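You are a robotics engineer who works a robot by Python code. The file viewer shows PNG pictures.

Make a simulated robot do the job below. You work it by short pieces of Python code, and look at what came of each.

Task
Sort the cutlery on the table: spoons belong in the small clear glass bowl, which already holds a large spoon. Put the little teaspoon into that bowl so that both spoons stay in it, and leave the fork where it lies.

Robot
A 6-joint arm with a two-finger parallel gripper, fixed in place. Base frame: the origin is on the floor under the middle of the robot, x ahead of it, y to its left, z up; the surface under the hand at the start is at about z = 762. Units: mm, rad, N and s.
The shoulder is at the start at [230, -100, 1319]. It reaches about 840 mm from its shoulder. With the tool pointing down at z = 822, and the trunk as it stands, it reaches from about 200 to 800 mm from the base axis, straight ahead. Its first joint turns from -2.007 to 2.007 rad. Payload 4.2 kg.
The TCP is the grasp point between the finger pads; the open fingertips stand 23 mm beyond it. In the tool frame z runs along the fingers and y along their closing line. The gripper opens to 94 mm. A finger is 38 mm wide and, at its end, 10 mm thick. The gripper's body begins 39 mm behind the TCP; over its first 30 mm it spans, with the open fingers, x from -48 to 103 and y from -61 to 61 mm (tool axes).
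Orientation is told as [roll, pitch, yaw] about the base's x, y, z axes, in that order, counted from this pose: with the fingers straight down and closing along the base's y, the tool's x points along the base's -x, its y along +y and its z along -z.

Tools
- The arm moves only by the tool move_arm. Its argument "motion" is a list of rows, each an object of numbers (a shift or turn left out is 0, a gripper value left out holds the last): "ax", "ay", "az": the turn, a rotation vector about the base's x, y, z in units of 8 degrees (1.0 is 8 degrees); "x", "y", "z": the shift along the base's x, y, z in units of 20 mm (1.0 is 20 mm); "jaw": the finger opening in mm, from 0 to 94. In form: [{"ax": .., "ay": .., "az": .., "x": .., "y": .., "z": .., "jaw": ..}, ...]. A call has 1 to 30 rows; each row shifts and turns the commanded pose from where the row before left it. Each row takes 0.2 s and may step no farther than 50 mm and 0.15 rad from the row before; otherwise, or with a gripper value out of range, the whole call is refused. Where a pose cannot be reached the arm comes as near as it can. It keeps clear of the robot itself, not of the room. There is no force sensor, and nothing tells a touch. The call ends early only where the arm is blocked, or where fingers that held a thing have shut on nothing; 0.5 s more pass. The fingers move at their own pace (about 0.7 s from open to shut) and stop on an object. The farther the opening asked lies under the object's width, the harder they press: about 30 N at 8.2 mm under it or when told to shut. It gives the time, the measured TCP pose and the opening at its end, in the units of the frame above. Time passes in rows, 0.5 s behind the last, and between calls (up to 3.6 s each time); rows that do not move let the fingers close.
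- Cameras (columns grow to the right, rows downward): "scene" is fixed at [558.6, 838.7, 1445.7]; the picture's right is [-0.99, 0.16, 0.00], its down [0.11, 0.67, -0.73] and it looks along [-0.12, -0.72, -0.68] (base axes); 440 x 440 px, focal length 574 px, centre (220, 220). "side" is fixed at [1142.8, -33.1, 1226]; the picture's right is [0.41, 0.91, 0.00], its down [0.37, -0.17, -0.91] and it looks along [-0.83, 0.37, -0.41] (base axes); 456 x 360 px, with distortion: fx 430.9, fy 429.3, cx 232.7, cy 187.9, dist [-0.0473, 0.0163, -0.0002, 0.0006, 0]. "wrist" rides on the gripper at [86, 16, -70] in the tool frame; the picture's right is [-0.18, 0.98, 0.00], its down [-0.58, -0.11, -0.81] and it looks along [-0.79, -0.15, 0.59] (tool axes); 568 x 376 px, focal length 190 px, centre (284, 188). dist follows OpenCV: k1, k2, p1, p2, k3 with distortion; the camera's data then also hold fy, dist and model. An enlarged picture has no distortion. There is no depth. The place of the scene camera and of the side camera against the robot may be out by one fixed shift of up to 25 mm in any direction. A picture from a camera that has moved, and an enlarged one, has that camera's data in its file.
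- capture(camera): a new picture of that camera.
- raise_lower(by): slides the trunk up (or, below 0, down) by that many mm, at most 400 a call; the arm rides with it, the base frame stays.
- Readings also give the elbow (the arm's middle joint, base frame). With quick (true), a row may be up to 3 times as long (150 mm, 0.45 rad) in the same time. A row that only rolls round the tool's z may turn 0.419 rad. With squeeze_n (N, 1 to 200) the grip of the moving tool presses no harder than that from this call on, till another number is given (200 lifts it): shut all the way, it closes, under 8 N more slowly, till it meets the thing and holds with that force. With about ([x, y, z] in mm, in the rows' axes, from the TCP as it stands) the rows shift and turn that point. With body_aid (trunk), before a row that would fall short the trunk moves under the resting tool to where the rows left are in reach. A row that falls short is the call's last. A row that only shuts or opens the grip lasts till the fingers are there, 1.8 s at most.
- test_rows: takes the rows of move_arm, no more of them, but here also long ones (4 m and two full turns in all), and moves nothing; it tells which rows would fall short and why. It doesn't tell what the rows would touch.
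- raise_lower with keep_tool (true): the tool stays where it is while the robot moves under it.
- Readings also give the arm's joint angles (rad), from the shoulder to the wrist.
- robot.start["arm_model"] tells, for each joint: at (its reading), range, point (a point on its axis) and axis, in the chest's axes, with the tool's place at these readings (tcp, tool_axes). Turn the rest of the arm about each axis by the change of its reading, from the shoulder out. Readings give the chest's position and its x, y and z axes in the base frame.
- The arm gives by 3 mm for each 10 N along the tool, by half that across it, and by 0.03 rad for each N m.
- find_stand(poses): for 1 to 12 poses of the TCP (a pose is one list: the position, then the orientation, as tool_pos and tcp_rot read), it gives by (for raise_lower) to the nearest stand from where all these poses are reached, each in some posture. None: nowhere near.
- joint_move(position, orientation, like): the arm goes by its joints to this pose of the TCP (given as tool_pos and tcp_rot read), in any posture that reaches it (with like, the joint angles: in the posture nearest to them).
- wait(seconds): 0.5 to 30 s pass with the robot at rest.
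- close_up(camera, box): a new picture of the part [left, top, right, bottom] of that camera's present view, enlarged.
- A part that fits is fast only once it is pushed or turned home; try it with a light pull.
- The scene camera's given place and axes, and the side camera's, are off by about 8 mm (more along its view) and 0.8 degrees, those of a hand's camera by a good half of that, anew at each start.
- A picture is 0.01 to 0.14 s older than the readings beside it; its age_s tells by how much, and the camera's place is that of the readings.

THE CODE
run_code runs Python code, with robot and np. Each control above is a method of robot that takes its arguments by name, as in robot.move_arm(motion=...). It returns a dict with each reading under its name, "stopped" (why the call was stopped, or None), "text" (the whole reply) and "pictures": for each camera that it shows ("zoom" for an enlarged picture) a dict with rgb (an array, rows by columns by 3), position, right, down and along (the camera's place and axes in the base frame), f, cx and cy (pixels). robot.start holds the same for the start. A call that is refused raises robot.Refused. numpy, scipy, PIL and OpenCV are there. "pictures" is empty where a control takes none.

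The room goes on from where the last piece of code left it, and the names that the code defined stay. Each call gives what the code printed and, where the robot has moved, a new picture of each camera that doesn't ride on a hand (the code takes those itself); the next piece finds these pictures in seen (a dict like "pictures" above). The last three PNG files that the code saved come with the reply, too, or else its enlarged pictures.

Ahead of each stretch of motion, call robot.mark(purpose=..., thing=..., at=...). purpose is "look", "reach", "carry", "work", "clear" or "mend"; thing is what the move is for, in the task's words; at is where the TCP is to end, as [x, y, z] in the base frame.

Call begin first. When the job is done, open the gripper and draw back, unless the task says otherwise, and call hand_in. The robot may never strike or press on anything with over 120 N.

Request:
begin()

```text
The code runs in /workdir/runs/start0.
time: 0.0
tool_pos: [297.2, 406.5, 1093.2]
tcp_rot: [0.0, 0.001, -0.001]
gripper_width: 94.0
joint angles: [-1.442, 0.925, 0.0, 1.599, 0.0, 0.618, 1.442]
elbow: [268.7, 196.2, 1501.0]
trunk travel left (down, up): [-914.0, 76.0]
chest position: [231.0, -0.4, 1318.6]
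chest axes: [[1.0, 0.0, 0.0], [0.0, 1.0, 0.0], [0.0, 0.0, 1.0]]
at 0 s; pictures: scene, side
```

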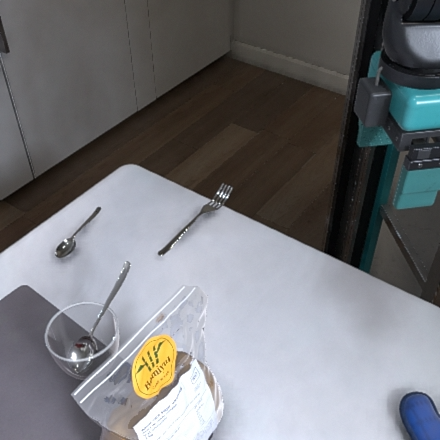

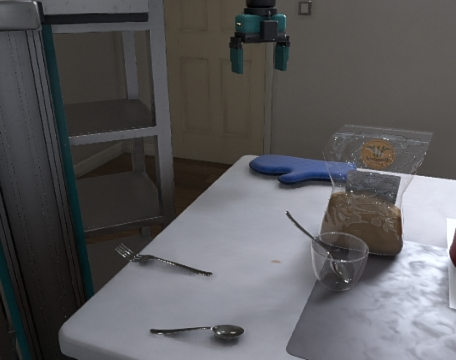

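```python
print(robot.start.keys())
print({k:v for k,v in robot.start.items() if k!='pictures'})
from PIL import Image
for c,p in robot.start['pictures'].items():
    print(c,{k:v for k,v in p.items() if k!='rgb'})
def save(p,n):
    Image.fromarray(p['rgb']).save(n)
z1=robot.close_up(camera='scene',box=[35,190,125,280])['pictures']['zoom']
z2=robot.close_up(camera='side',box=[140,290,260,360])['pictures']['zoom']
w0=robot.capture(camera='wrist')['pictures']['wrist']
for p in (z1,z2,w0):print(p['rgb'].shape,{k:v for k,v in p.items() if k!='rgb'})
save(z1,'z1.png');save(z2,'z2.png');save(w0,'w0.png')
```

```text
dict_keys(['stopped', 'text', 'time', 'tool_pos', 'tcp_rot', 'gripper_width', 'joint angles', 'elbow', 'trunk travel left (down, up)', 'chest position', 'chest axes', 'pictures', 'arm_model'])
{'stopped': None, 'text': 'time: 0.0\ntool_pos: [297.2, 406.5, 1093.2]\ntcp_rot: [0.0, 0.001, -0.001]\ngripper_width: 94.0\njoint angles: [-1.442, 0.925, 0.0, 1.599, 0.0, 0.618, 1.442]\nelbow: [268.7, 196.2, 1501.0]\ntrunk travel left (down, up): [-914.0, 76.0]\nchest position: [231.0, -0.4, 1318.6]\nchest axes: [[1.0, 0.0, 0.0], [0.0, 1.0, 0.0], [0.0, 0.0, 1.0]]', 'time': 0.0, 'tool_pos': [297.2, 406.5, 1093.2], 'tcp_rot': [0.0, 0.001, -0.001], 'gripper_width': 94.0, 'joint angles': [-1.442, 0.925, 0.0, 1.599, 0.0, 0.618, 1.442], 'elbow': [268.7, 196.2, 1501.0], 'trunk travel left (down, up)': [-914.0, 76.0], 'chest position': [231.0, -0.4, 1318.6], 'chest axes': [[1.0, 0.0, 0.0], [0.0, 1.0, 0.0], [0.0, 0.0, 1.0]], 'arm_model': {'at': [-1.44199, 0.92415, 0.0, 1.59907, 0.0, 0.61802, 1.44182], 'range': [[-1.95477, 1.95477], [-0.31416, 2.70526], [0.0, 0.0], [0.03491, 2.56563], [-1.46608, 1.46608], [-2.00713, 2.00713], [-3.00197, 3.00197]], 'point': [[0.0, -100.0, -99.9], [0.0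, -100.0, 0.1], [10.7, -17.0, 63.3], [38.6, 198.6, 181.7], [59.9, 362.8, 12.1], [65.5, 406.5, -49.9], [65.5, 406.5, -119.9]], 'axis': [[0.0, 0.0, -1.0], [-0.9917, 0.1284, 0.0], [0.0, 0.0, 0.0], [-0.9917, 0.1284, 0.0], [-0.1046, -0.808, -0.5798], [-0.9917, 0.1284, 0.0], [0.0, 0.0005, -1.0]], 'slides': [False, False, False, False, False, False, False], 'tcp': [65.5, 406.6, -226.9], 'tool_axes': [[-1.0, -0.0003, -0.0001], [-0.0003, 1.0, 0.0005], [0.0, 0.0005, -1.0]]}}
scene {'position': array([ 558.6,  838.7, 1445.7]), 'right': array([-0.9867,  0.1627,  0.    ]), 'down': array([ 0.1107,  0.6714, -0.7328]), 'along': array([-0.1192, -0.723 , -0.6804]), 'f': 573.5, 'cx': 220.0, 'cy': 220.0, 'age_s': 0.032}
wrist {'position': array([ 210. ,  422.1, 1162.2]), 'right': array([ 1.824e-01,  9.833e-01, -4.000e-04]), 'down': array([ 0.5834, -0.1079,  0.8049]), 'along': array([ 0.7914, -0.1471, -0.5933]), 'f': 190.5, 'cx': 284.0, 'cy': 188.0, 'age_s': 0.046}
side {'position': array([1142.8,  -33.1, 1226. ]), 'right': array([0.4083, 0.9128, 0.    ]), 'down': array([ 0.3735, -0.1671, -0.9124]), 'along': array([-0.8329,  0.3726, -0.4092]), 'f': 430.9, 'cx': 232.7, 'cy': 187.9, 'fy': 429.3, 'dist': array([-0.0473,  0.0163, -0.0002,  0.0006,  0.    ]), 'model': 'radial', 'age_s': 0.019}
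(440, 440, 3) {'position': array([ 558.6,  838.7, 1445.7]), 'right': array([-0.9867,  0.1627,  0.    ]), 'down': array([ 0.1107,  0.6714, -0.7328]), 'along': array([-0.1192, -0.723 , -0.6804]), 'f': 2803.9, 'cx': 904.4, 'cy': 146.7, 'age_s': 0.032}
(360, 456, 3) {'position': array([1142.8,  -33.1, 1226. ]), 'right': array([0.4083, 0.9128, 0.    ]), 'down': array([ 0.3735, -0.1671, -0.9124]), 'along': array([-0.8329,  0.3726, -0.4092]), 'f': 1621.4, 'cx': 352.4, 'cy': -341.8, 'age_s': 0.019}
(376, 568, 3) {'position': array([ 210. ,  422.1, 1162.2]), 'right': array([ 1.824e-01,  9.833e-01, -4.000e-04]), 'down': array([ 0.5834, -0.1079,  0.8049]), 'along': array([ 0.7914, -0.1471, -0.5933]), 'f': 190.5, 'cx': 284.0, 'cy': 188.0, 'age_s': 0.046}
at 0 s; pictures: z1.png, z2.png, w0.png
```

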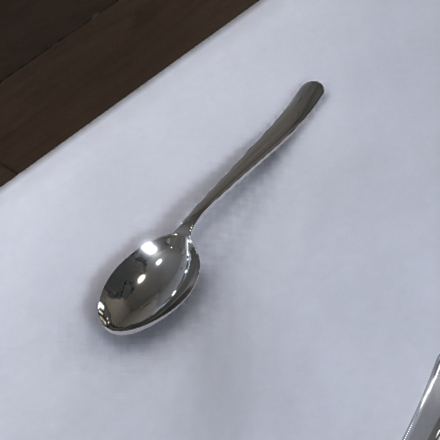

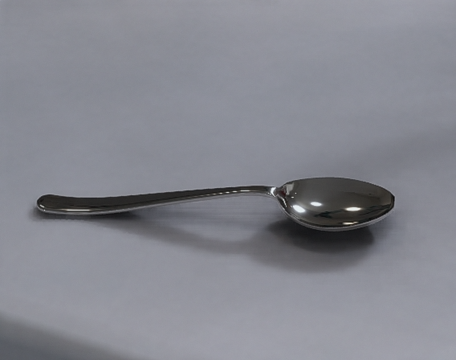

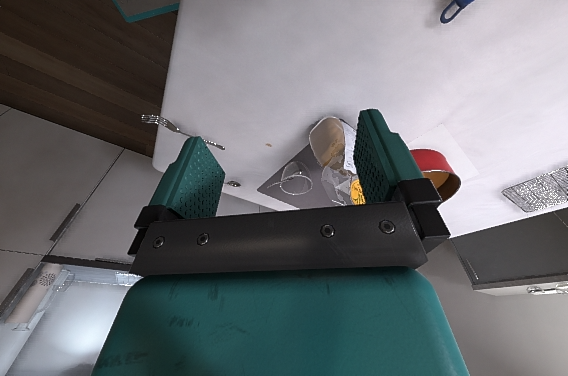

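```python
z3=robot.close_up(camera='scene',box=[25,255,155,385])['pictures']['zoom']
z4=robot.close_up(camera='side',box=[270,200,390,300])['pictures']['zoom']
z5=robot.close_up(camera='wrist',box=[215,130,335,210])['pictures']['zoom']
for p in (z3,z4,z5):print(p['rgb'].shape,{k:v for k,v in p.items() if k!='rgb'})
def save(p,n,s=2):
    im=Image.fromarray(p['rgb']); im.resize((im.width*s,im.height*s),Image.LANCZOS).save(n)
save(z3,'z1.png');save(z4,'z2.png');save(z5,'w0.png')
```

```text
(440, 440, 3) {'position': array([ 558.6,  838.7, 1445.7]), 'right': array([-0.9867,  0.1627,  0.    ]), 'down': array([ 0.1107,  0.6714, -0.7328]), 'along': array([-0.1192, -0.723 , -0.6804]), 'f': 1941.2, 'cx': 660.0, 'cy': -118.5, 'age_s': 0.032}
(360, 456, 3) {'position': array([1142.8,  -33.1, 1226. ]), 'right': array([0.4083, 0.9128, 0.    ]), 'down': array([ 0.3735, -0.1671, -0.9124]), 'along': array([-0.8329,  0.3726, -0.4092]), 'f': 1528.9, 'cx': -119.7, 'cy': -43.2, 'age_s': 0.019}
(376, 568, 3) {'position': array([ 210. ,  422.1, 1162.2]), 'right': array([ 1.824e-01,  9.833e-01, -4.000e-04]), 'down': array([ 0.5834, -0.1079,  0.8049]), 'along': array([ 0.7914, -0.1471, -0.5933]), 'f': 895.4, 'cx': 326.3, 'cy': 272.6, 'age_s': 0.046}
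at 0 s; pictures: z1.png, z2.png, w0.png
```

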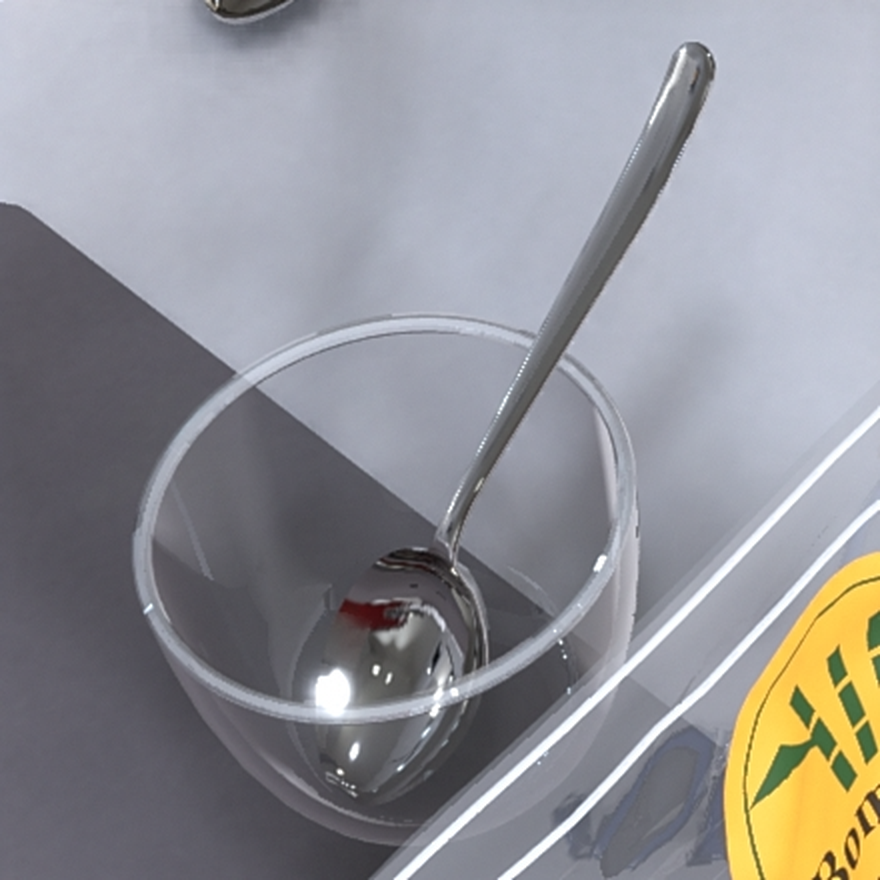

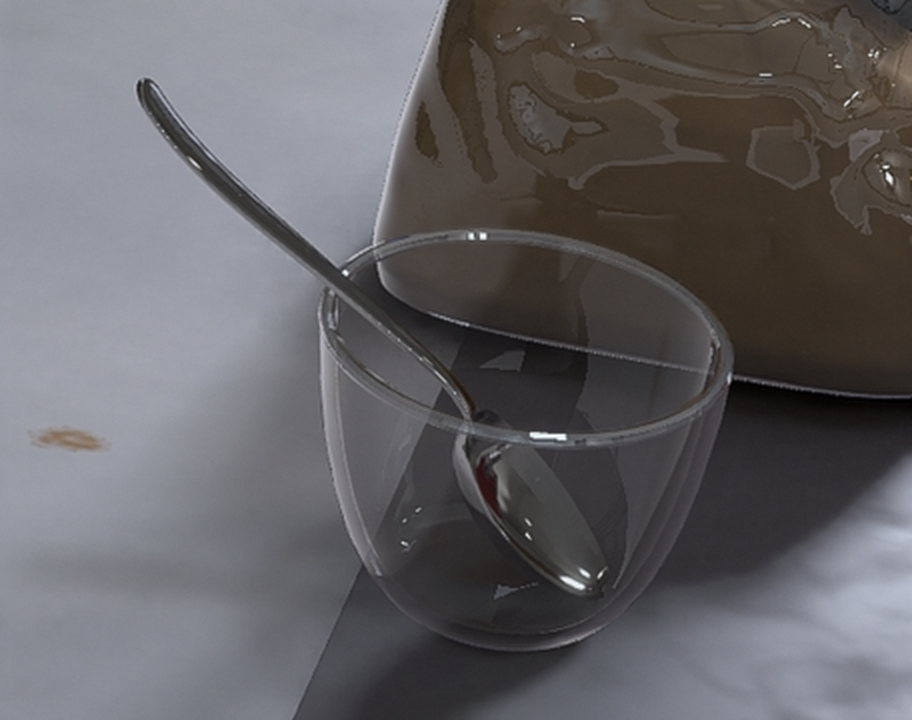

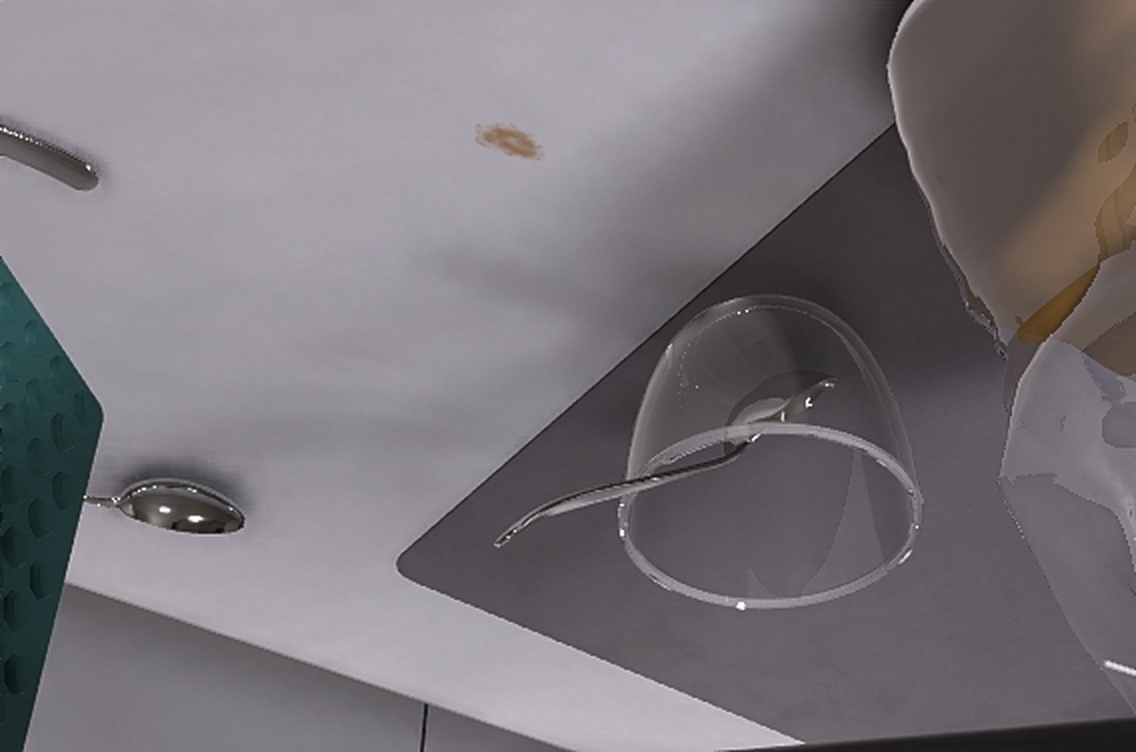

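```python
import cv2
def ray(p,u,v):
    x=(u-p['cx'])/p['f']; y=(v-p['cy'])/p.get('fy',p['f'])
    if 'dist' in p:
        x,y=cv2.undistortPoints(np.array([[[x,y]]],float),np.eye(3),np.array(p['dist'],float))[0,0]
    d=p['right']*x+p['down']*y+p['along']
    return np.array(p['position'],float),d/np.linalg.norm(d)
def onz(p,u,v,z):
    o,d=ray(p,u,v); return o+d*(z-o[2])/d[2]
def tri(obs):
    A=np.zeros((3,3));b=np.zeros(3);R=[ray(*o) for o in obs]
    for o,d in R:
        M=np.eye(3)-np.outer(d,d);A+=M;b+=M@o
    X=np.linalg.solve(A,b)
    return X.round(1),[round(float(np.linalg.norm(np.cross(X-o,d))),1) for o,d in R]
def proj(p,X):
    d=np.asarray(X,float)-p['position']
    z=d@p['along']
    return np.stack([p['cx']+p['f']*(d@p['right'])/z,p['cy']+p.get('fy',p['f'])*(d@p['down'])/z],-1)
np.set_printoptions(suppress=True,precision=3)
P={'tip':[(z1,108,329),(z2,394,200),(z5,122,261)],
'neck':[(z1,186,228),(z2,275,191),(z5,58,250.5)],
'end':[(z1,318,84),(z2,37,204)],
'bigend':[(z3,348.5,22),(z4,71,40),(z5,248.5,273)],
'stain':[(z4,34,219),(z5,254,70.5)]}
for k,o in P.items():
    print(k,tri(o),[onz(*a,765).round(1) for a in o])
z6=robot.close_up(camera='scene',box=[110,150,250,290])['pictures']['zoom']
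z7=robot.close_up(camera='side',box=[100,220,230,300])['pictures']['zoom']
z8=robot.close_up(camera='wrist',box=[125,100,245,180])['pictures']['zoom']
save(z6,'z1.png');save(z7,'z2.png');save(z8,'w0.png')
```

```text
tip (array([704.8, 178. , 773.4]), [10.3, 4.4, 10.6]) [array([715.9, 160.3, 765. ]), array([692.4, 186.5, 765. ]), array([698.4, 178.6, 765. ])]
neck (array([681.5, 137.5, 775.1]), [10.1, 3.6, 10.1]) [array([691.3, 115.7, 765. ]), array([668.4, 145.1, 765. ]), array([678. , 137.6, 765. ])]
end (array([644.4,  55. , 771.9]), [0.2, 0.2]) [array([645.4,  47.3, 765. ]), array([636.6,  56.2, 765. ])]
bigend (array([587.5, 311.4, 886.7]), [8.3, 6.0, 10.3]) [array([602.4, 188.6, 765. ]), array([377.6, 446.5, 765. ]), array([729.7, 266.3, 765. ])]
stain (array([544.9, 320.8, 762.1]), [3.5, 3.5]) [array([549.7, 322. , 765. ]), array([540.6, 318.5, 765. ])]
at 0 s; pictures: z1.png, z2.png, w0.png
```

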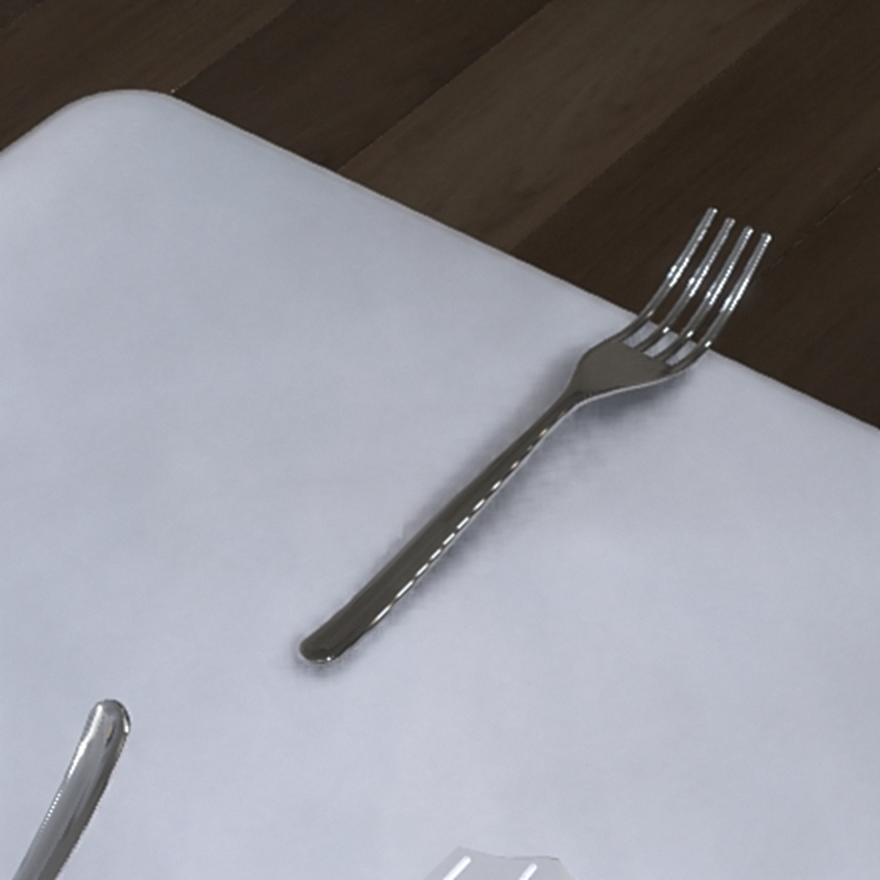

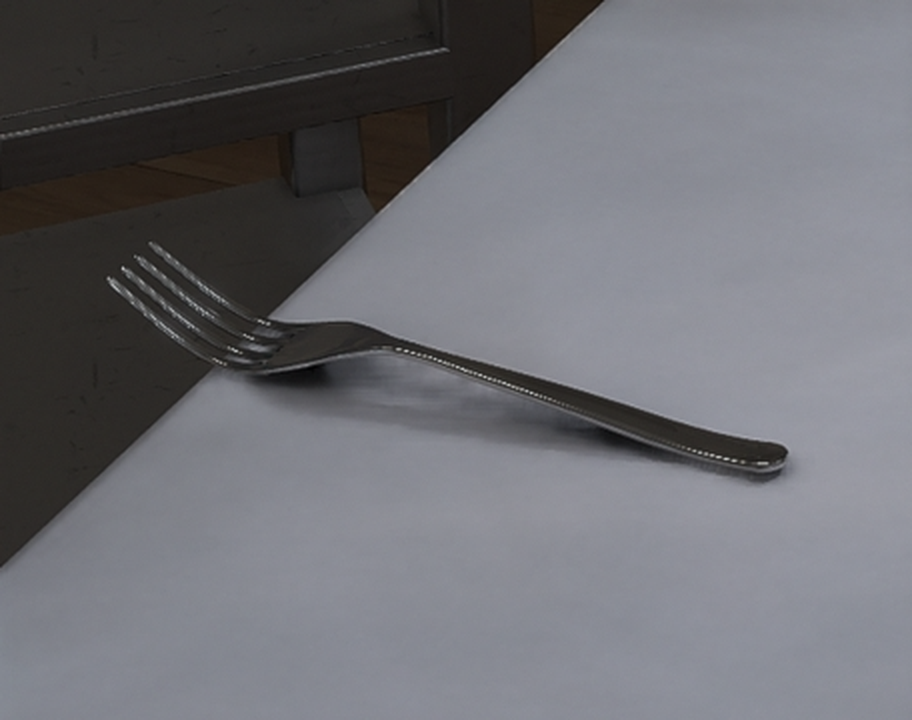

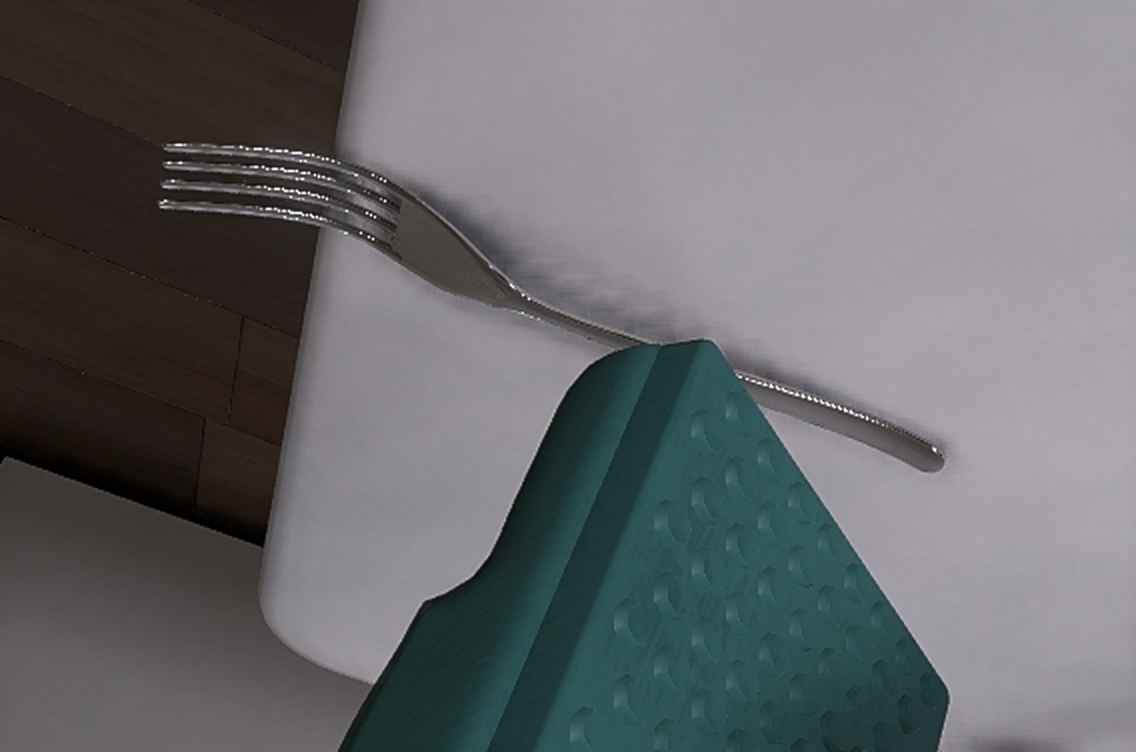

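```python
z9=robot.close_up(camera='side',box=[205,0,315,85])['pictures']['zoom']
z10=robot.close_up(camera='side',box=[290,110,456,270])['pictures']['zoom']
z11=robot.close_up(camera='scene',box=[0,220,220,440])['pictures']['zoom']
save(z9,'z1.png');save(z10,'z2.png');save(z11,'w0.png')
```

```text
at 0 s; pictures: z1.png, z2.png, w0.png
```

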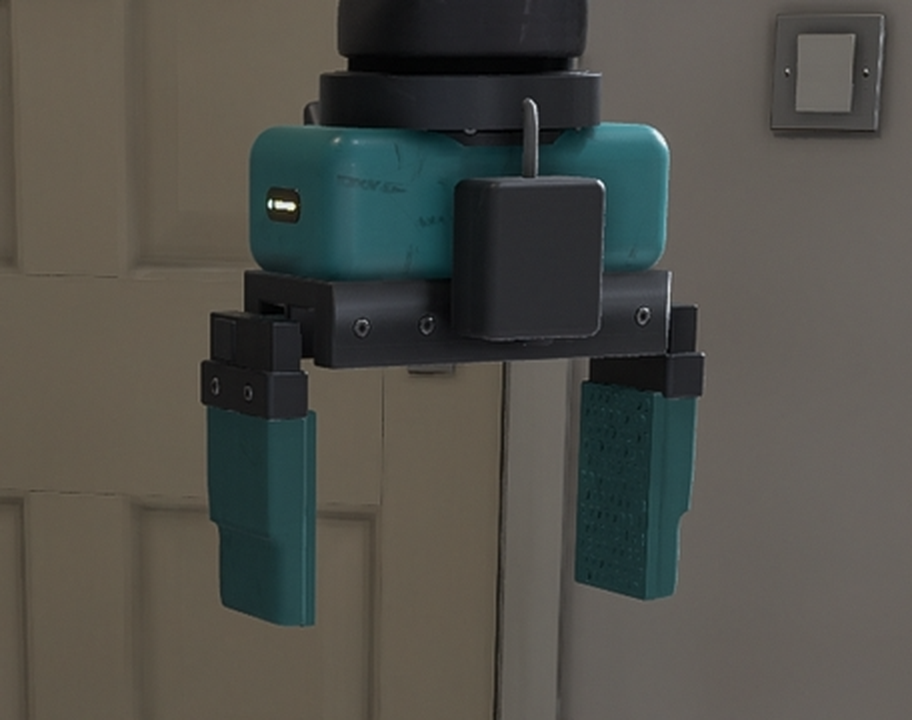

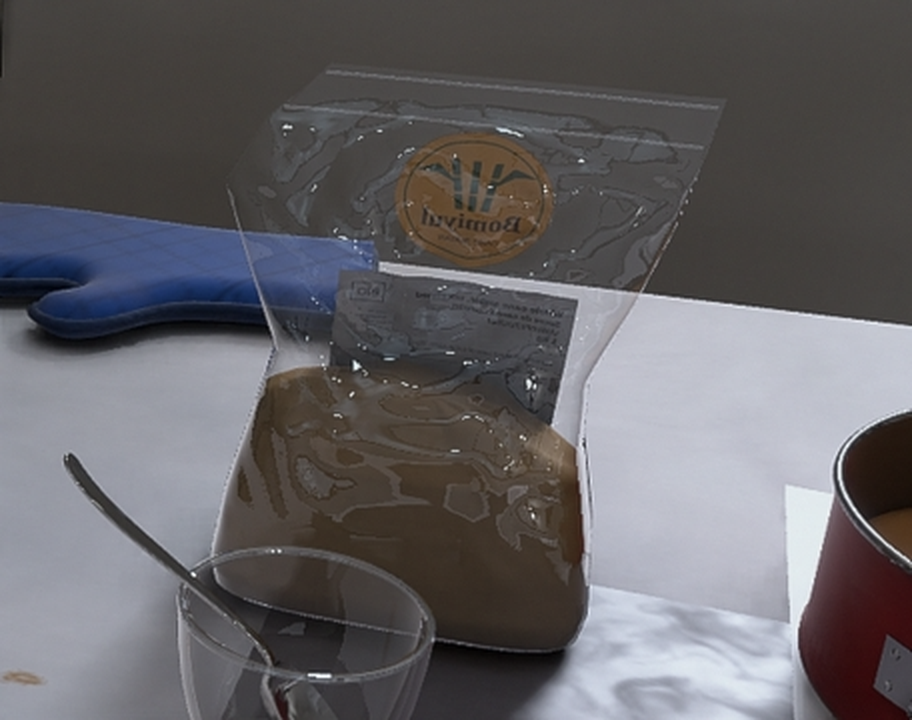

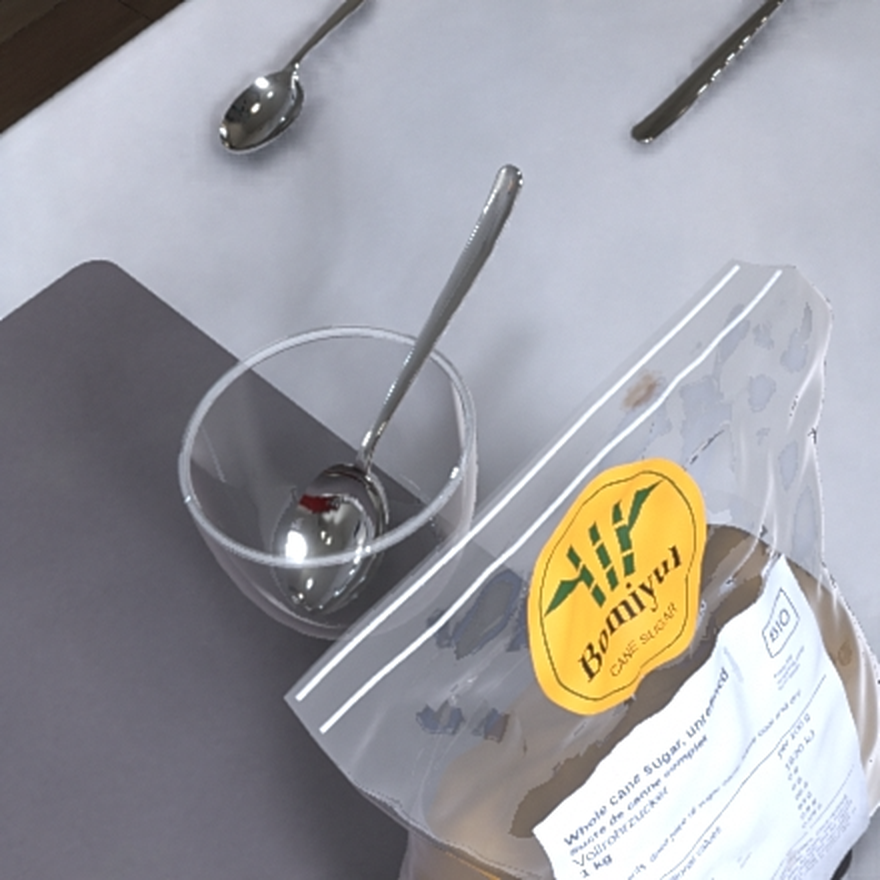

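```python
from scipy.optimize import least_squares
from scipy.spatial.transform import Rotation as Rot
for p in (z1,z3,z6,z11): p['cam']='scene'
for p in (z2,z4,z7,z9,z10): p['cam']='side'
for p in (z5,z8,w0): p['cam']='wrist'
P.update({'forkend':[(z6,155,330),(z7,394,229),(z8,471,231)],
'tine1':[(z6,357,104),(z7,53.5,138.5),(z8,79.5,102.5)],
'tine4':[(z6,384,117),(z7,75,121),(z8,82,73.5)],
'bagA':[(z11,369,133),(z10,163.5,35.5)],
'bagB':[(z11,149,349.5),(z10,357.5,53)],
'matc':[(z11,49.5,130),(z5,198.5,283)]})
P['stain']=[(z4,34,219),(z5,254,70.5),(z11,320.5,195.5)]
T0=np.array(robot.start['tool_pos'])
K=[(T0+[19,-47,-23],(z9,157.5,312.5),1.5),(T0+[19,47,-23],(z9,322.5,300),1.5),(T0+[-19,47,-23],(z9,287.5,291),1.5),
(T0+[-19,-47,-23],(z8,356,169),1.5),(T0+[19,-47,-23],(z8,475,344),1.5)]
cams=['scene','side','wrist']
def corr(p,C):
    c=C[cams.index(p['cam'])]
    M=np.stack([p['right'],p['down'],p['along']],1)
    q=dict(p); q['position']=p['position']+M@c[:3]
    M2=M@Rot.from_rotvec(c[3:]).as_matrix()
    q['right'],q['down'],q['along']=M2.T
    return q
def rres(X,o,C):
    p=corr(o[0],C); z=(X-p['position'])@p['along']
    return (proj(p,X)-o[1:])*z/p['f']
ZK={'stain':(762,2)}
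def bundle():
    names=list(P)
    X0=np.array([tri(P[n])[0] for n in names])
    def f(x):
        C=x[:18].reshape(3,6);X=x[18:].reshape(-1,3);r=[]
        for i in range(3):
            s=[12,12,3][i];a=np.radians([.6,.6,.35][i])
            r+=list(C[i,:3]/s)+list(C[i,3:]/a)
        for n,Xn in zip(names,X):
            for o in P[n]: r+=list(rres(Xn,o,C)/(2 if n=='matc' else .8))
            if n in ZK: r.append((Xn[2]-ZK[n][0])/ZK[n][1])
        for Xk,o,s in K: r+=list(rres(Xk,o,C)/s)
        return np.array(r)
    s=least_squares(f,np.r_[np.zeros(18),X0.ravel()],x_scale='jac')
    C=s.x[:18].reshape(3,6);X=s.x[18:].reshape(-1,3)
    sd=np.sqrt(np.diag(np.linalg.inv(s.jac.T@s.jac)))[18:].reshape(-1,3)
    print(C,s.cost)
    for n,Xn,e in zip(names,X,sd): print(n,Xn.round(1),e.round(1),[round(float(np.linalg.norm(rres(Xn,o,C))),1) for o in P[n]])
    print([rres(Xk,o,C).round(1) for Xk,o,s in K])
    return C,dict(zip(names,X))
C,X=bundle()
rim=[(z3,[(133,560),(160,460),(235,375),(320,327),(420,313),(520,328),(600,385),(637,490),(615,580),(560,642),(470,697),(340,724),(240,702),(170,645)]),
(z4,[(318,315),(345,265),(400,238),(480,228),(570,236),(660,270),(715,318),(733,365),(700,415),(640,441),(550,447),(450,430),(380,397),(335,355)]),
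(z5,[(618,520),(640,470),(700,432),(770,422),(850,436),(900,465),(922,510),(905,560),(850,595),(770,611),(700,602),(640,567)])]
def fitrim(C):
    def f(x):
        r=[]
        for p,L in rim:
            q=corr(p,C)
            for u,v in L: r.append(np.linalg.norm(onz(q,u/2,v/2,x[2])[:2]-x[:2])-x[3])
        return r
    s=least_squares(f,[630,380,835,50]);print('rim',s.x,np.std(s.fun));return s.x
RIM=fitrim(C)
```

```text
[[ 9.14   3.582  4.875 -0.004 -0.003 -0.006]
 [-1.506 11.399  6.559  0.006  0.    -0.002]
 [ 3.353  4.466 -1.406 -0.007 -0.001 -0.001]] 7.950753515959152
tip [705.4 179.4 771.5] [3.8 2.9 2.2] [0.7, 0.6, 0.3]
neck [682.5 138.9 773.1] [3.7 3.  2.2] [0.9, 0.6, 0.5]
end [639.1  56.  760.2] [3.7 3.2 2.5] [0.3, 0.3]
bigend [587.1 312.8 884.2] [2.8 2.1 1.6] [0.3, 0.3, 0.5]
stain [553.4 317.7 762.3] [2.9 2.2 1.7] [0.2, 0.1, 0.2]
forkend [544.8 193.  763.5] [3.  2.5 2. ] [0.5, 0.5, 0.2]
tine1 [415.8  47.3 780.1] [2.9 2.8 2.3] [0.2, 0.3, 0.2]
tine4 [402.2  61.1 780.1] [2.8 2.8 2.3] [0.2, 0.2, 0.1]
bagA [ 525.1  466.5 1001. ] [2.6 2.  1.5] [0.1, 0.1]
bagB [ 629.7  570.8 1001.8] [3.1 2.7 2.1] [0.2, 0.2]
matc [754.7 222.1 762. ] [4.6 3.8 3.8] [0.3, 0.3]
[array([ 1.2, -0.5]), array([-0.4,  0.1]), array([-0.6, -0.4]), array([ 0. , -0.3]), array([0.4, 0.7])]
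rim [653.539 378.839 836.487  47.457] 0.9139355974891932
at 0 s; pictures: none, as the robot has not moved
```

```python
z12=robot.close_up(camera='side',box=[144,302,220,360])['pictures']['zoom'];z12['cam']='side'
z13=robot.close_up(camera='scene',box=[42,196,116,270])['pictures']['zoom'];z13['cam']='scene'
save(z12,'z1.png');save(z13,'z2.png')
def tric(obs): return tri([(corr(o[0],C),o[1],o[2]) for o in obs])
print('bigtip',tric([(z3,172,401),(z4,301,297),(z5,418,190)]))
print('bigneck',tric([(z3,223,273),(z4,236,207),(z5,374,221)]))
import os
os.remove('w0.png')
```

```text
bigtip (array([670.9, 399.1, 768.1]), [2.4, 1.1, 2.9])
bigneck (array([645.8, 372.8, 811.1]), [2.2, 0.9, 1.7])
at 0 s; pictures: z1.png, z2.png
```

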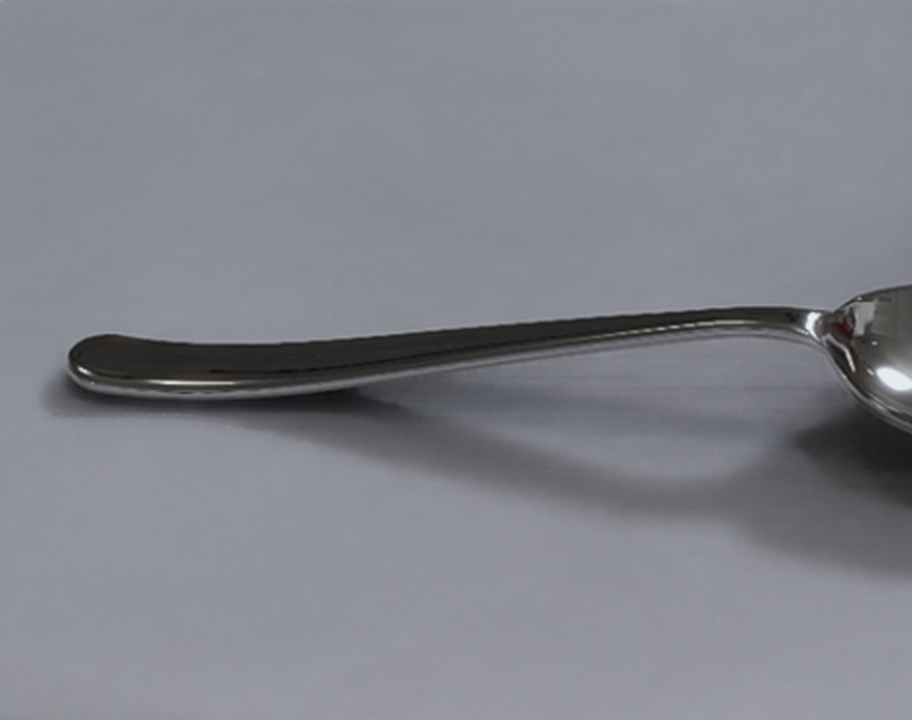

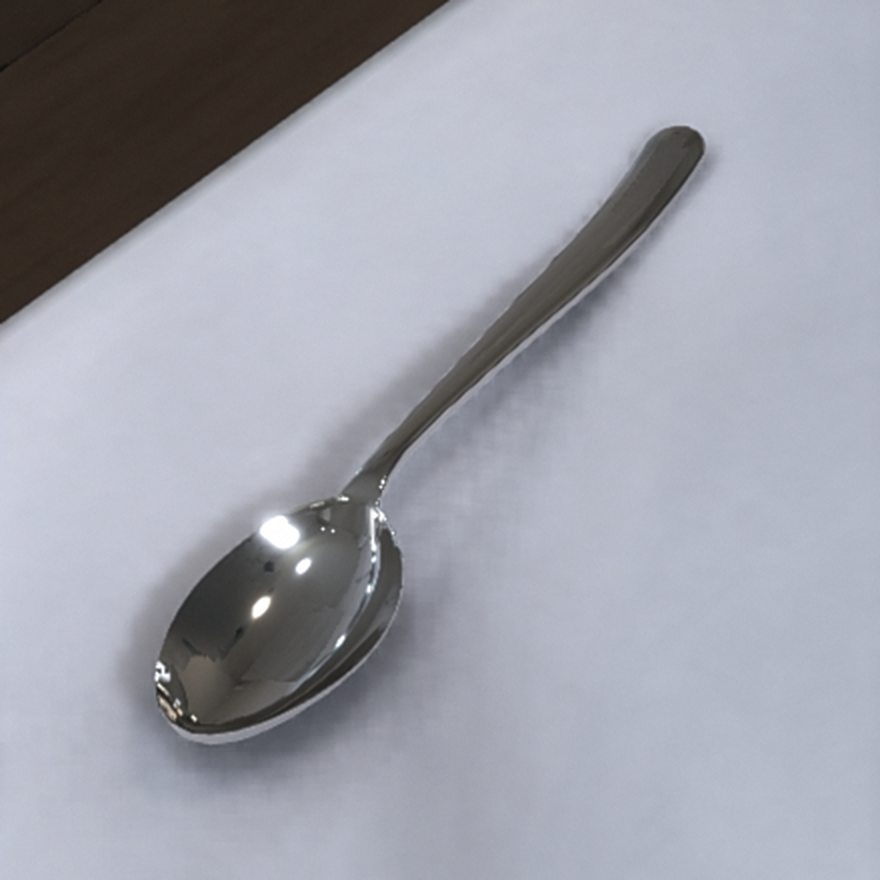

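```python
P['end']=[(z13,346,65),(z12,34,181)]
P['tip']=[(z13,89,364),(z2,394,200),(z5,122,261)]
P['neck']=[(z13,182,247),(z12,407,163),(z5,58,250.5)]
C,X=bundle();RIM=fitrim(C)
e,t=X['end'],X['tip'];u=(t-e)*[1,1,0];u/=np.linalg.norm(u);n=np.array([-u[1],u[0],0])
print(np.degrees(np.arctan2(u[1],u[0])))
def onplane(p,a,b,X0,n):
    o,d=ray(p,a,b);return o+d*((X0-o)@n)/(d@n)
for a,b0,b1 in [(100,335,393),(200,344,399),(300,342,392),(400,334,375),(500,324,360),(600,316,346),(700,308,334),(780,307,335)]:
    Q=onplane(corr(z12,C),a/2,(b0+b1)/4,e,n);print(round((Q-e)@u,1),round(Q[2],1))
R0=np.diag([-1.,1,-1])
def Rof(rpy): return Rot.from_euler('xyz',rpy).as_matrix()@R0
def rpyof(R): return Rot.from_matrix(R@R0.T).as_euler('xyz')
def ori(dirdeg,tilt): # fingers lean toward dir by tilt; camera on the dir side
    return Rof([0,np.radians(tilt),np.radians(dirdeg-180)])
Rg=ori(61.8,40);print(Rg)
pg=np.array([660,95,793.]);Rp=ori(90,-6);pp=np.array([667,354,872.])
print(robot.find_stand(poses=[list(pg)+list(rpyof(Rg)),list(pp)+list(rpyof(Rp)),list(pp+[0,-30,80])+list(rpyof(Rp))]))
```

```text
[[ 9.141  4.231  5.441 -0.003 -0.003 -0.005]
 [-0.831 11.752  6.456  0.006 -0.001 -0.002]
 [ 3.341  4.5   -1.472 -0.007 -0.001 -0.001]] 7.0291068503562935
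tip [705.6 179.3 771.6] [3.8 2.9 2.2] [0.6, 0.4, 0.4]
neck [682.9 138.8 772.4] [3.7 3.  2.2] [0.4, 0.3, 0.5]
end [638.8  55.9 760.5] [3.7 3.2 2.5] [0.1, 0.1]
bigend [587.2 312.9 884.2] [2.8 2.1 1.6] [0.2, 0.4, 0.5]
stain [553.5 317.7 762.3] [2.9 2.2 1.7] [0.2, 0.2, 0.3]
forkend [544.9 193.  763.4] [3.  2.5 2. ] [0.6, 0.6, 0.2]
tine1 [415.8  47.3 780. ] [2.9 2.8 2.3] [0.3, 0.4, 0.3]
tine4 [402.1  61.1 780. ] [2.8 2.8 2.3] [0.2, 0.2, 0.0]
bagA [ 525.1  466.6 1000.8] [2.6 2.  1.5] [0.1, 0.1]
bagB [ 629.8  570.8 1001.7] [3.1 2.7 2.1] [0.2, 0.2]
matc [754.5 222.1 762.3] [4.6 3.8 3.8] [0.2, 0.2]
[array([ 1.2, -0.5]), array([-0.4,  0.1]), array([-0.6, -0.4]), array([ 0.1, -0.3]), array([0.4, 0.7])]
rim [653.655 378.8   836.473  47.454] 0.9529722707033109
61.59956544246386
4.1 760.4
16.7 760.1
29.4 761.7
42.1 764.6
54.7 767.5
67.2 770.1
79.6 772.6
89.5 773.3
[[ 0.362  0.881  0.304]
 [ 0.675 -0.473  0.566]
 [ 0.643  0.    -0.766]]
{'stopped': None, 'text': 'by: None', 'by': None, 'pictures': {}}
at 0 s; pictures: scene, side
```

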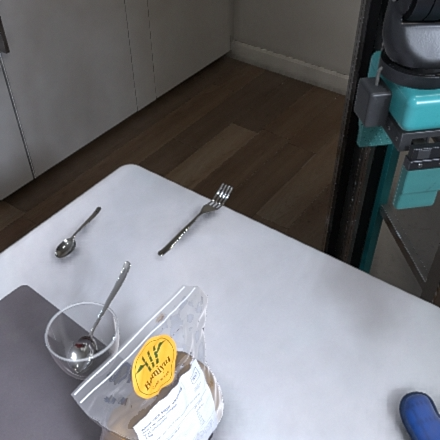

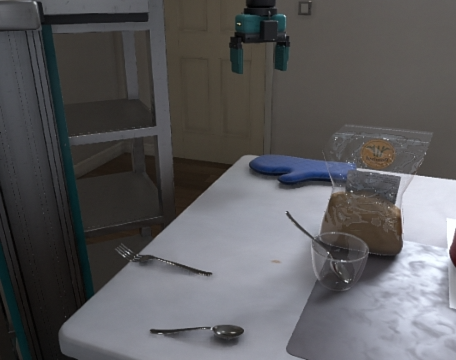

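```python
AM=robot.start['arm_model']
def fk(q,chest):
    R=np.eye(3);t=np.zeros(3);pts=[]
    for i in range(7):
        a=np.array(AM['axis'][i]);p=np.array(AM['point'][i]);pts.append(R@p+t+chest)
        if not a.any():continue
        Ri=Rot.from_rotvec(a/np.linalg.norm(a)*(q[i]-AM['at'][i])).as_matrix()
        t=t+R@(p-Ri@p);R=R@Ri
    return R@np.array(AM['tcp'])+t+chest,R@np.array(AM['tool_axes']).T,pts
lo=np.array(AM['range'])[:,0]-1e-6;hi=np.array(AM['range'])[:,1]+1e-6
def ik(p,R,cz,q0):
    ch=np.array([231,-.4,cz])
    def f(q):
        a,b,_=fk(q,ch);return np.r_[a-p,200*Rot.from_matrix(b@R.T).as_rotvec()]
    s=least_squares(f,np.clip(q0,lo+1e-7,hi-1e-7),bounds=(lo,hi));return s.x,np.linalg.norm(s.fun)
q0=np.array([-.5,1.4,0,1.2,0,.5,2.3])
for nm,p,R in [('g',pg,Rg),('p',pp,Rp),('pre',pp+[0,-30,80],Rp),('p0',pp,ori(90,0))]:
    print(nm,robot.find_stand(poses=[[float(v) for v in list(p)+list(rpyof(R))]])['by'])
    for cz in (1318,1220,1150,1080): print('  ',cz,ik(p,R,cz,q0))
```

```text
g -100.0
   1318 (array([-0.139,  1.736,  0.   ,  1.375, -0.589, -0.363,  2.1  ]), np.float64(8.395645735372815e-05))
   1220 (array([-0.137,  1.45 ,  0.   ,  1.703, -0.599, -0.397,  2.073]), np.float64(6.370898661193282e-05))
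   1150 (array([-0.138,  1.252,  0.   ,  1.874, -0.592, -0.375,  2.09 ]), np.float64(6.160183185394498e-05))
   1080 (array([-0.141,  1.051,  0.   ,  2.   , -0.576, -0.315,  2.136]), np.float64(2.7282483567523315e-05))
p None
   1318 (array([-0.838,  1.869,  0.   ,  0.228,  0.12 ,  1.036,  2.302]), np.float64(26.33146007962109))
   1220 (array([-0.847,  1.676,  0.   ,  0.334,  0.184,  1.194,  2.248]), np.float64(3.049230877196163))
   1150 (array([-0.847,  1.447,  0.   ,  0.6  ,  0.177,  1.168,  2.257]), np.float64(0.050999530323334416))
   1080 (array([-0.85 ,  1.294,  0.   ,  0.698,  0.204,  1.222,  2.232]), np.float64(0.0020094923347878527))
pre -200.0
   1318 (array([-0.81 ,  1.574,  0.   ,  0.626,  0.137,  1.014,  2.267]), np.float64(0.00023359688065813122))
   1220 (array([-0.81 ,  1.307,  0.   ,  0.876,  0.141,  1.03 ,  2.263]), np.float64(0.00010595360317938702))
   1150 (array([-0.813,  1.17 ,  0.   ,  0.932,  0.163,  1.111,  2.241]), np.float64(0.00010318834221452072))
   1080 (array([-0.819,  1.066,  0.   ,  0.914,  0.216,  1.231,  2.189]), np.float64(0.0001522441539601002))
p0 None
   1318 (array([-0.806,  1.873,  0.   ,  0.228,  0.   ,  0.99 ,  2.377]), np.float64(16.23804768718708))
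   1220 (array([-0.806,  1.557,  0.   ,  0.593,  0.   ,  0.991,  2.377]), np.float64(0.0009814194438443852))
   1150 (array([-0.806,  1.361,  0.   ,  0.786,  0.   ,  0.995,  2.377]), np.float64(0.0002159496873792319))
   1080 (array([-0.806,  1.216,  0.   ,  0.86 ,  0.   ,  1.065,  2.377]), np.float64(0.00013570085662047322))
at 0 s; pictures: scene, side
```

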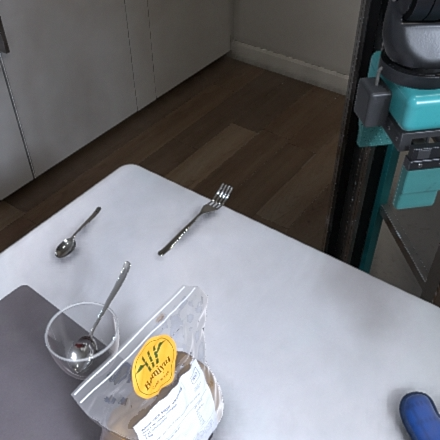

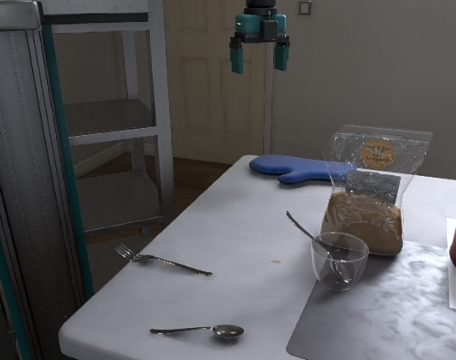

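```python
def row(p0,Ra,p1,Rb,jaw=None):
    d=(np.array(p1)-p0)/20;r=np.degrees(Rot.from_matrix(Rb@Ra.T).as_rotvec())/8
    o=dict(x=float(d[0]),y=float(d[1]),z=float(d[2]),ax=float(r[0]),ay=float(r[1]),az=float(r[2]))
    if jaw is not None:o['jaw']=float(jaw)
    return o
def rows(poses): return [row(a[0],a[1],*b) for a,b in zip(poses,poses[1:])]
S=(T0,Rof(robot.start['tcp_rot']))
for L in ([S,(pg+[0,0,100],Rg),(pg,Rg)],[S,(pg+[0,0,100],Rg),(pp+[0,-30,80],Rp),(pp,Rp)],[S,(pg+[0,0,100],Rg),(pp+[0,-30,80],Rp),(pp,ori(90,0))],[S,(pg+[0,0,100],Rg),(pp+[-10,-5,0],ori(80,0))]):
    print(robot.test_rows(motion=rows(L))['text'],'\n')
for d in (0,10,20,30,40,60):
    print(d,robot.find_stand(poses=[[float(v) for v in list(pp-d*np.array([.7,.7,0]))+list(rpyof(ori(90,0)))]])['by'])
```

```text
every row is in reach 

would fall short: row 3 (row 3: the arm is stretched; short by 58.0 mm and 0.0 rad; the last pose is in reach with the trunk moved by -150.0 mm; with body_aid the robot looks for a place from which the rows are in reach) 

would fall short: row 3 (row 3: the arm is stretched; short by 44.0 mm and 0.052 rad; the last pose is in reach with the trunk moved by -100.0 mm; with body_aid the robot looks for a place from which the rows are in reach) 

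would fall short: row 2 (row 2: the arm is stretched; short by 10.0 mm and 0.035 rad; the last pose is in reach with the trunk moved by -50.0 mm; with body_aid the robot looks for a place from which the rows are in reach) 

0 None
10 -200.0
20 -200.0
30 -200.0
40 -200.0
60 -200.0
at 0 s; pictures: scene, side
```

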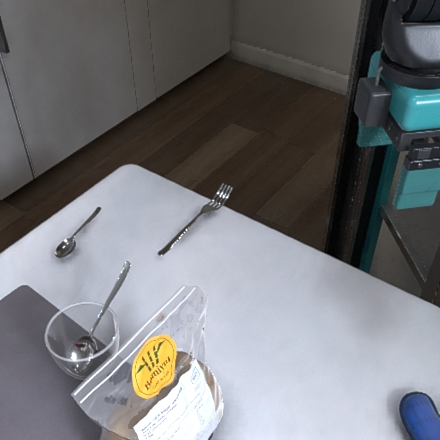

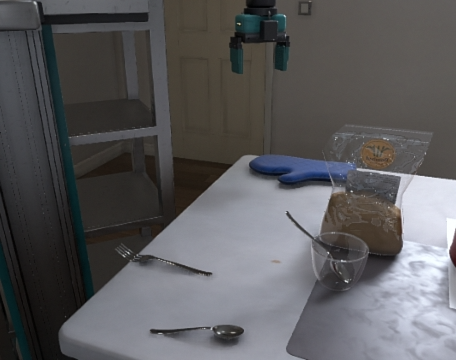

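```python
TILT=42
Rg=ori(61.6,TILT)
corner=np.r_[(e+47*u)[:2],763.]
pg=corner-Rg@np.array([-19,0,23.])
pre=pg+np.array([0,0,65])-15*u
print(pg,pre)
robot.mark(purpose='reach',thing='little teaspoon',at=[float(v) for v in pg])
r=robot.raise_lower(by=-170);print(r['text'])
def cur(r): return np.array(r['tool_pos'],float),Rof(r['tcp_rot'])
def ease(N,a=.25):
    t=(np.arange(N)+.5)/N;v=np.minimum(1,np.minimum(t,1-t)/a);return np.cumsum(v)/v.sum()
S=cur(r)
L=[S]
for s in ease(20,.2):
    p=S[0]+(pre-S[0])*s;p[2]=S[0][2]+(pre[2]-S[0][2])*s**3
    p[:2]+=np.array([-.65,-.76])*40*np.sin(np.pi*s)
    L.append((p,ori(180+(61.6-180)*s,TILT*s),94+(40-94)*min(1,s*1.3)))
M=rows(L)
tr=robot.test_rows(motion=rows(L+[(pg,Rg),(pg+[0,0,80],Rg),(pp+[0,-30,80],Rp),(pp,Rp)]));print(tr['text'])
if 'every row' in tr['text']:
    r=robot.move_arm(motion=M);print(r['text'])
    w1=robot.capture(camera='wrist')['pictures']['wrist'];w1['cam']='wrist';save(w1,'w1.png')
```

```text
[660.579  96.123 792.806] [653.445  82.928 857.806]
time: 2.6
tool_pos: [295.5, 406.4, 921.7]
tcp_rot: [0.0, 0.001, -0.001]
gripper_width: 94.0
joint angles: [-1.442, 0.923, 0.0, 1.599, 0.0, 0.618, 1.442]
elbow: [270.7, 199.3, 1328.8]
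trunk travel left (down, up): [-744.0, 246.0]
chest position: [230.6, 0.1, 1149.4]
chest axes: [[1.0, 0.0, 0.0], [0.0, 1.0, 0.0], [0.0, 0.0, 1.0]]
would fall short: row 2, 3, 4, 5, 6, 7, 8, 9, 10, 11, 12, 13, 14, 15, 16, 17, 18, 19, 20 (row 2: the arm would meet the robot's body; short by 12.0 mm and 0.052 rad; another posture of the arm reaches the last pose; with body_aid the robot looks for a place from which the rows are in reach)
at 3 s; pictures: scene, side
```

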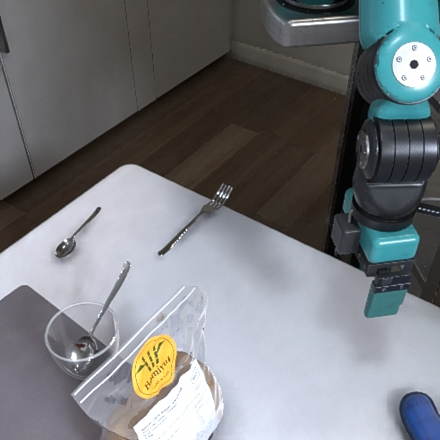

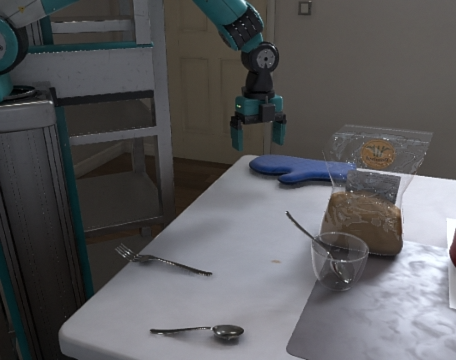

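```python
w1=robot.capture(camera='wrist')['pictures']['wrist'];w1['cam']='wrist';save(w1,'w1.png')
def path(bow,tp,N=20,zp=3,yp=1):
    L=[S]
    for s in ease(N,.2):
        p=S[0]+(pre-S[0])*s;p[2]=S[0][2]+(pre[2]-S[0][2])*s**zp
        p[:2]+=np.array([.65,.76])*bow*np.sin(np.pi*s)
        L.append((p,ori(180+(61.6-180)*s**yp,TILT*s**tp),94+(40-94)*min(1,s*1.3)))
    return L
for bow,tp in [(0,1),(0,2),(20,1),(20,2),(40,2)]:
    L=path(bow,tp)
    print(bow,tp,robot.test_rows(motion=rows(L+[(pg,Rg),(pg+[0,0,80],Rg),(pp+[0,-30,80],Rp),(pp,Rp)]))['text'])
q=np.array(r['joint angles'])
for p in path(0,2):
    q,er=ik(p[0],p[1],1149.4,q);print(p[0].round(),q,round(er,1))
```

```text
0 1 every row is in reach
0 2 would fall short: row 2, 3, 4, 5, 6, 7, 8, 9, 10, 11, 12, 13, 14, 15, 16, 17, 18, 19, 20 (row 2: the arm would meet the robot's body; short by 10.0 mm and 0.035 rad; another posture of the arm reaches the last pose; with body_aid the robot looks for a place from which the rows are in reach)
20 1 every row is in reach
20 2 every row is in reach
40 2 every row is in reach
[296. 406. 922.] [-1.443  0.926  0.     1.598 -0.001  0.618  1.445] 0.0
[298. 404. 922.] [-1.438  0.922  0.     1.608 -0.     0.612  1.454] 0.0
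[307. 396. 922.] [-1.419  0.91   0.     1.638 -0.001  0.594  1.484] 0.0
[321. 384. 922.] [-1.385  0.891  0.     1.684 -0.004  0.567  1.533] 0.0
[340. 366. 922.] [-1.334  0.868  0.     1.743 -0.013  0.53   1.599] 0.0
[363. 346. 921.] [-1.269  0.845  0.     1.804 -0.029  0.49   1.671] 0.0
[385. 326. 921.] [-1.198  0.826  0.     1.858 -0.05   0.45   1.736] 0.0
[407. 305. 920.] [-1.119  0.811  0.     1.906 -0.077  0.409  1.796] 0.0
[430. 285. 918.] [-1.035  0.801  0.     1.949 -0.107  0.366  1.85 ] 0.0
[452. 265. 916.] [-0.945  0.795  0.     1.985 -0.142  0.319  1.897] 0.0
[474. 245. 914.] [-0.851  0.796  0.     2.016 -0.181  0.269  1.938] 0.0
[497. 224. 910.] [-0.753  0.802  0.     2.041 -0.223  0.214  1.972] 0.0
[519. 204. 906.] [-0.653  0.815  0.     2.06  -0.269  0.154  2.001] 0.0
[542. 184. 901.] [-0.552  0.835  0.     2.073 -0.319  0.088  2.025] 0.0
[564. 164. 895.] [-0.452  0.864  0.     2.08  -0.373  0.015  2.042] 0.0
[586. 144. 887.] [-0.354  0.902  0.     2.08  -0.43  -0.065  2.054] 0.0
[609. 123. 879.] [-0.261  0.949  0.     2.073 -0.493 -0.153  2.061] 0.0
[628. 106. 870.] [-0.183  0.999  0.     2.06  -0.552 -0.236  2.061] 0.0
[642.  93. 864.] [-0.131  1.04   0.     2.046 -0.597 -0.3    2.057] 0.0
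[651.  85. 859.] [-0.102  1.067  0.     2.035 -0.625 -0.339  2.054] 0.0
[653.  83. 858.] [-0.092  1.077  0.     2.031 -0.635 -0.352  2.053] 0.0
at 3 s; pictures: scene, side, w1.png
```

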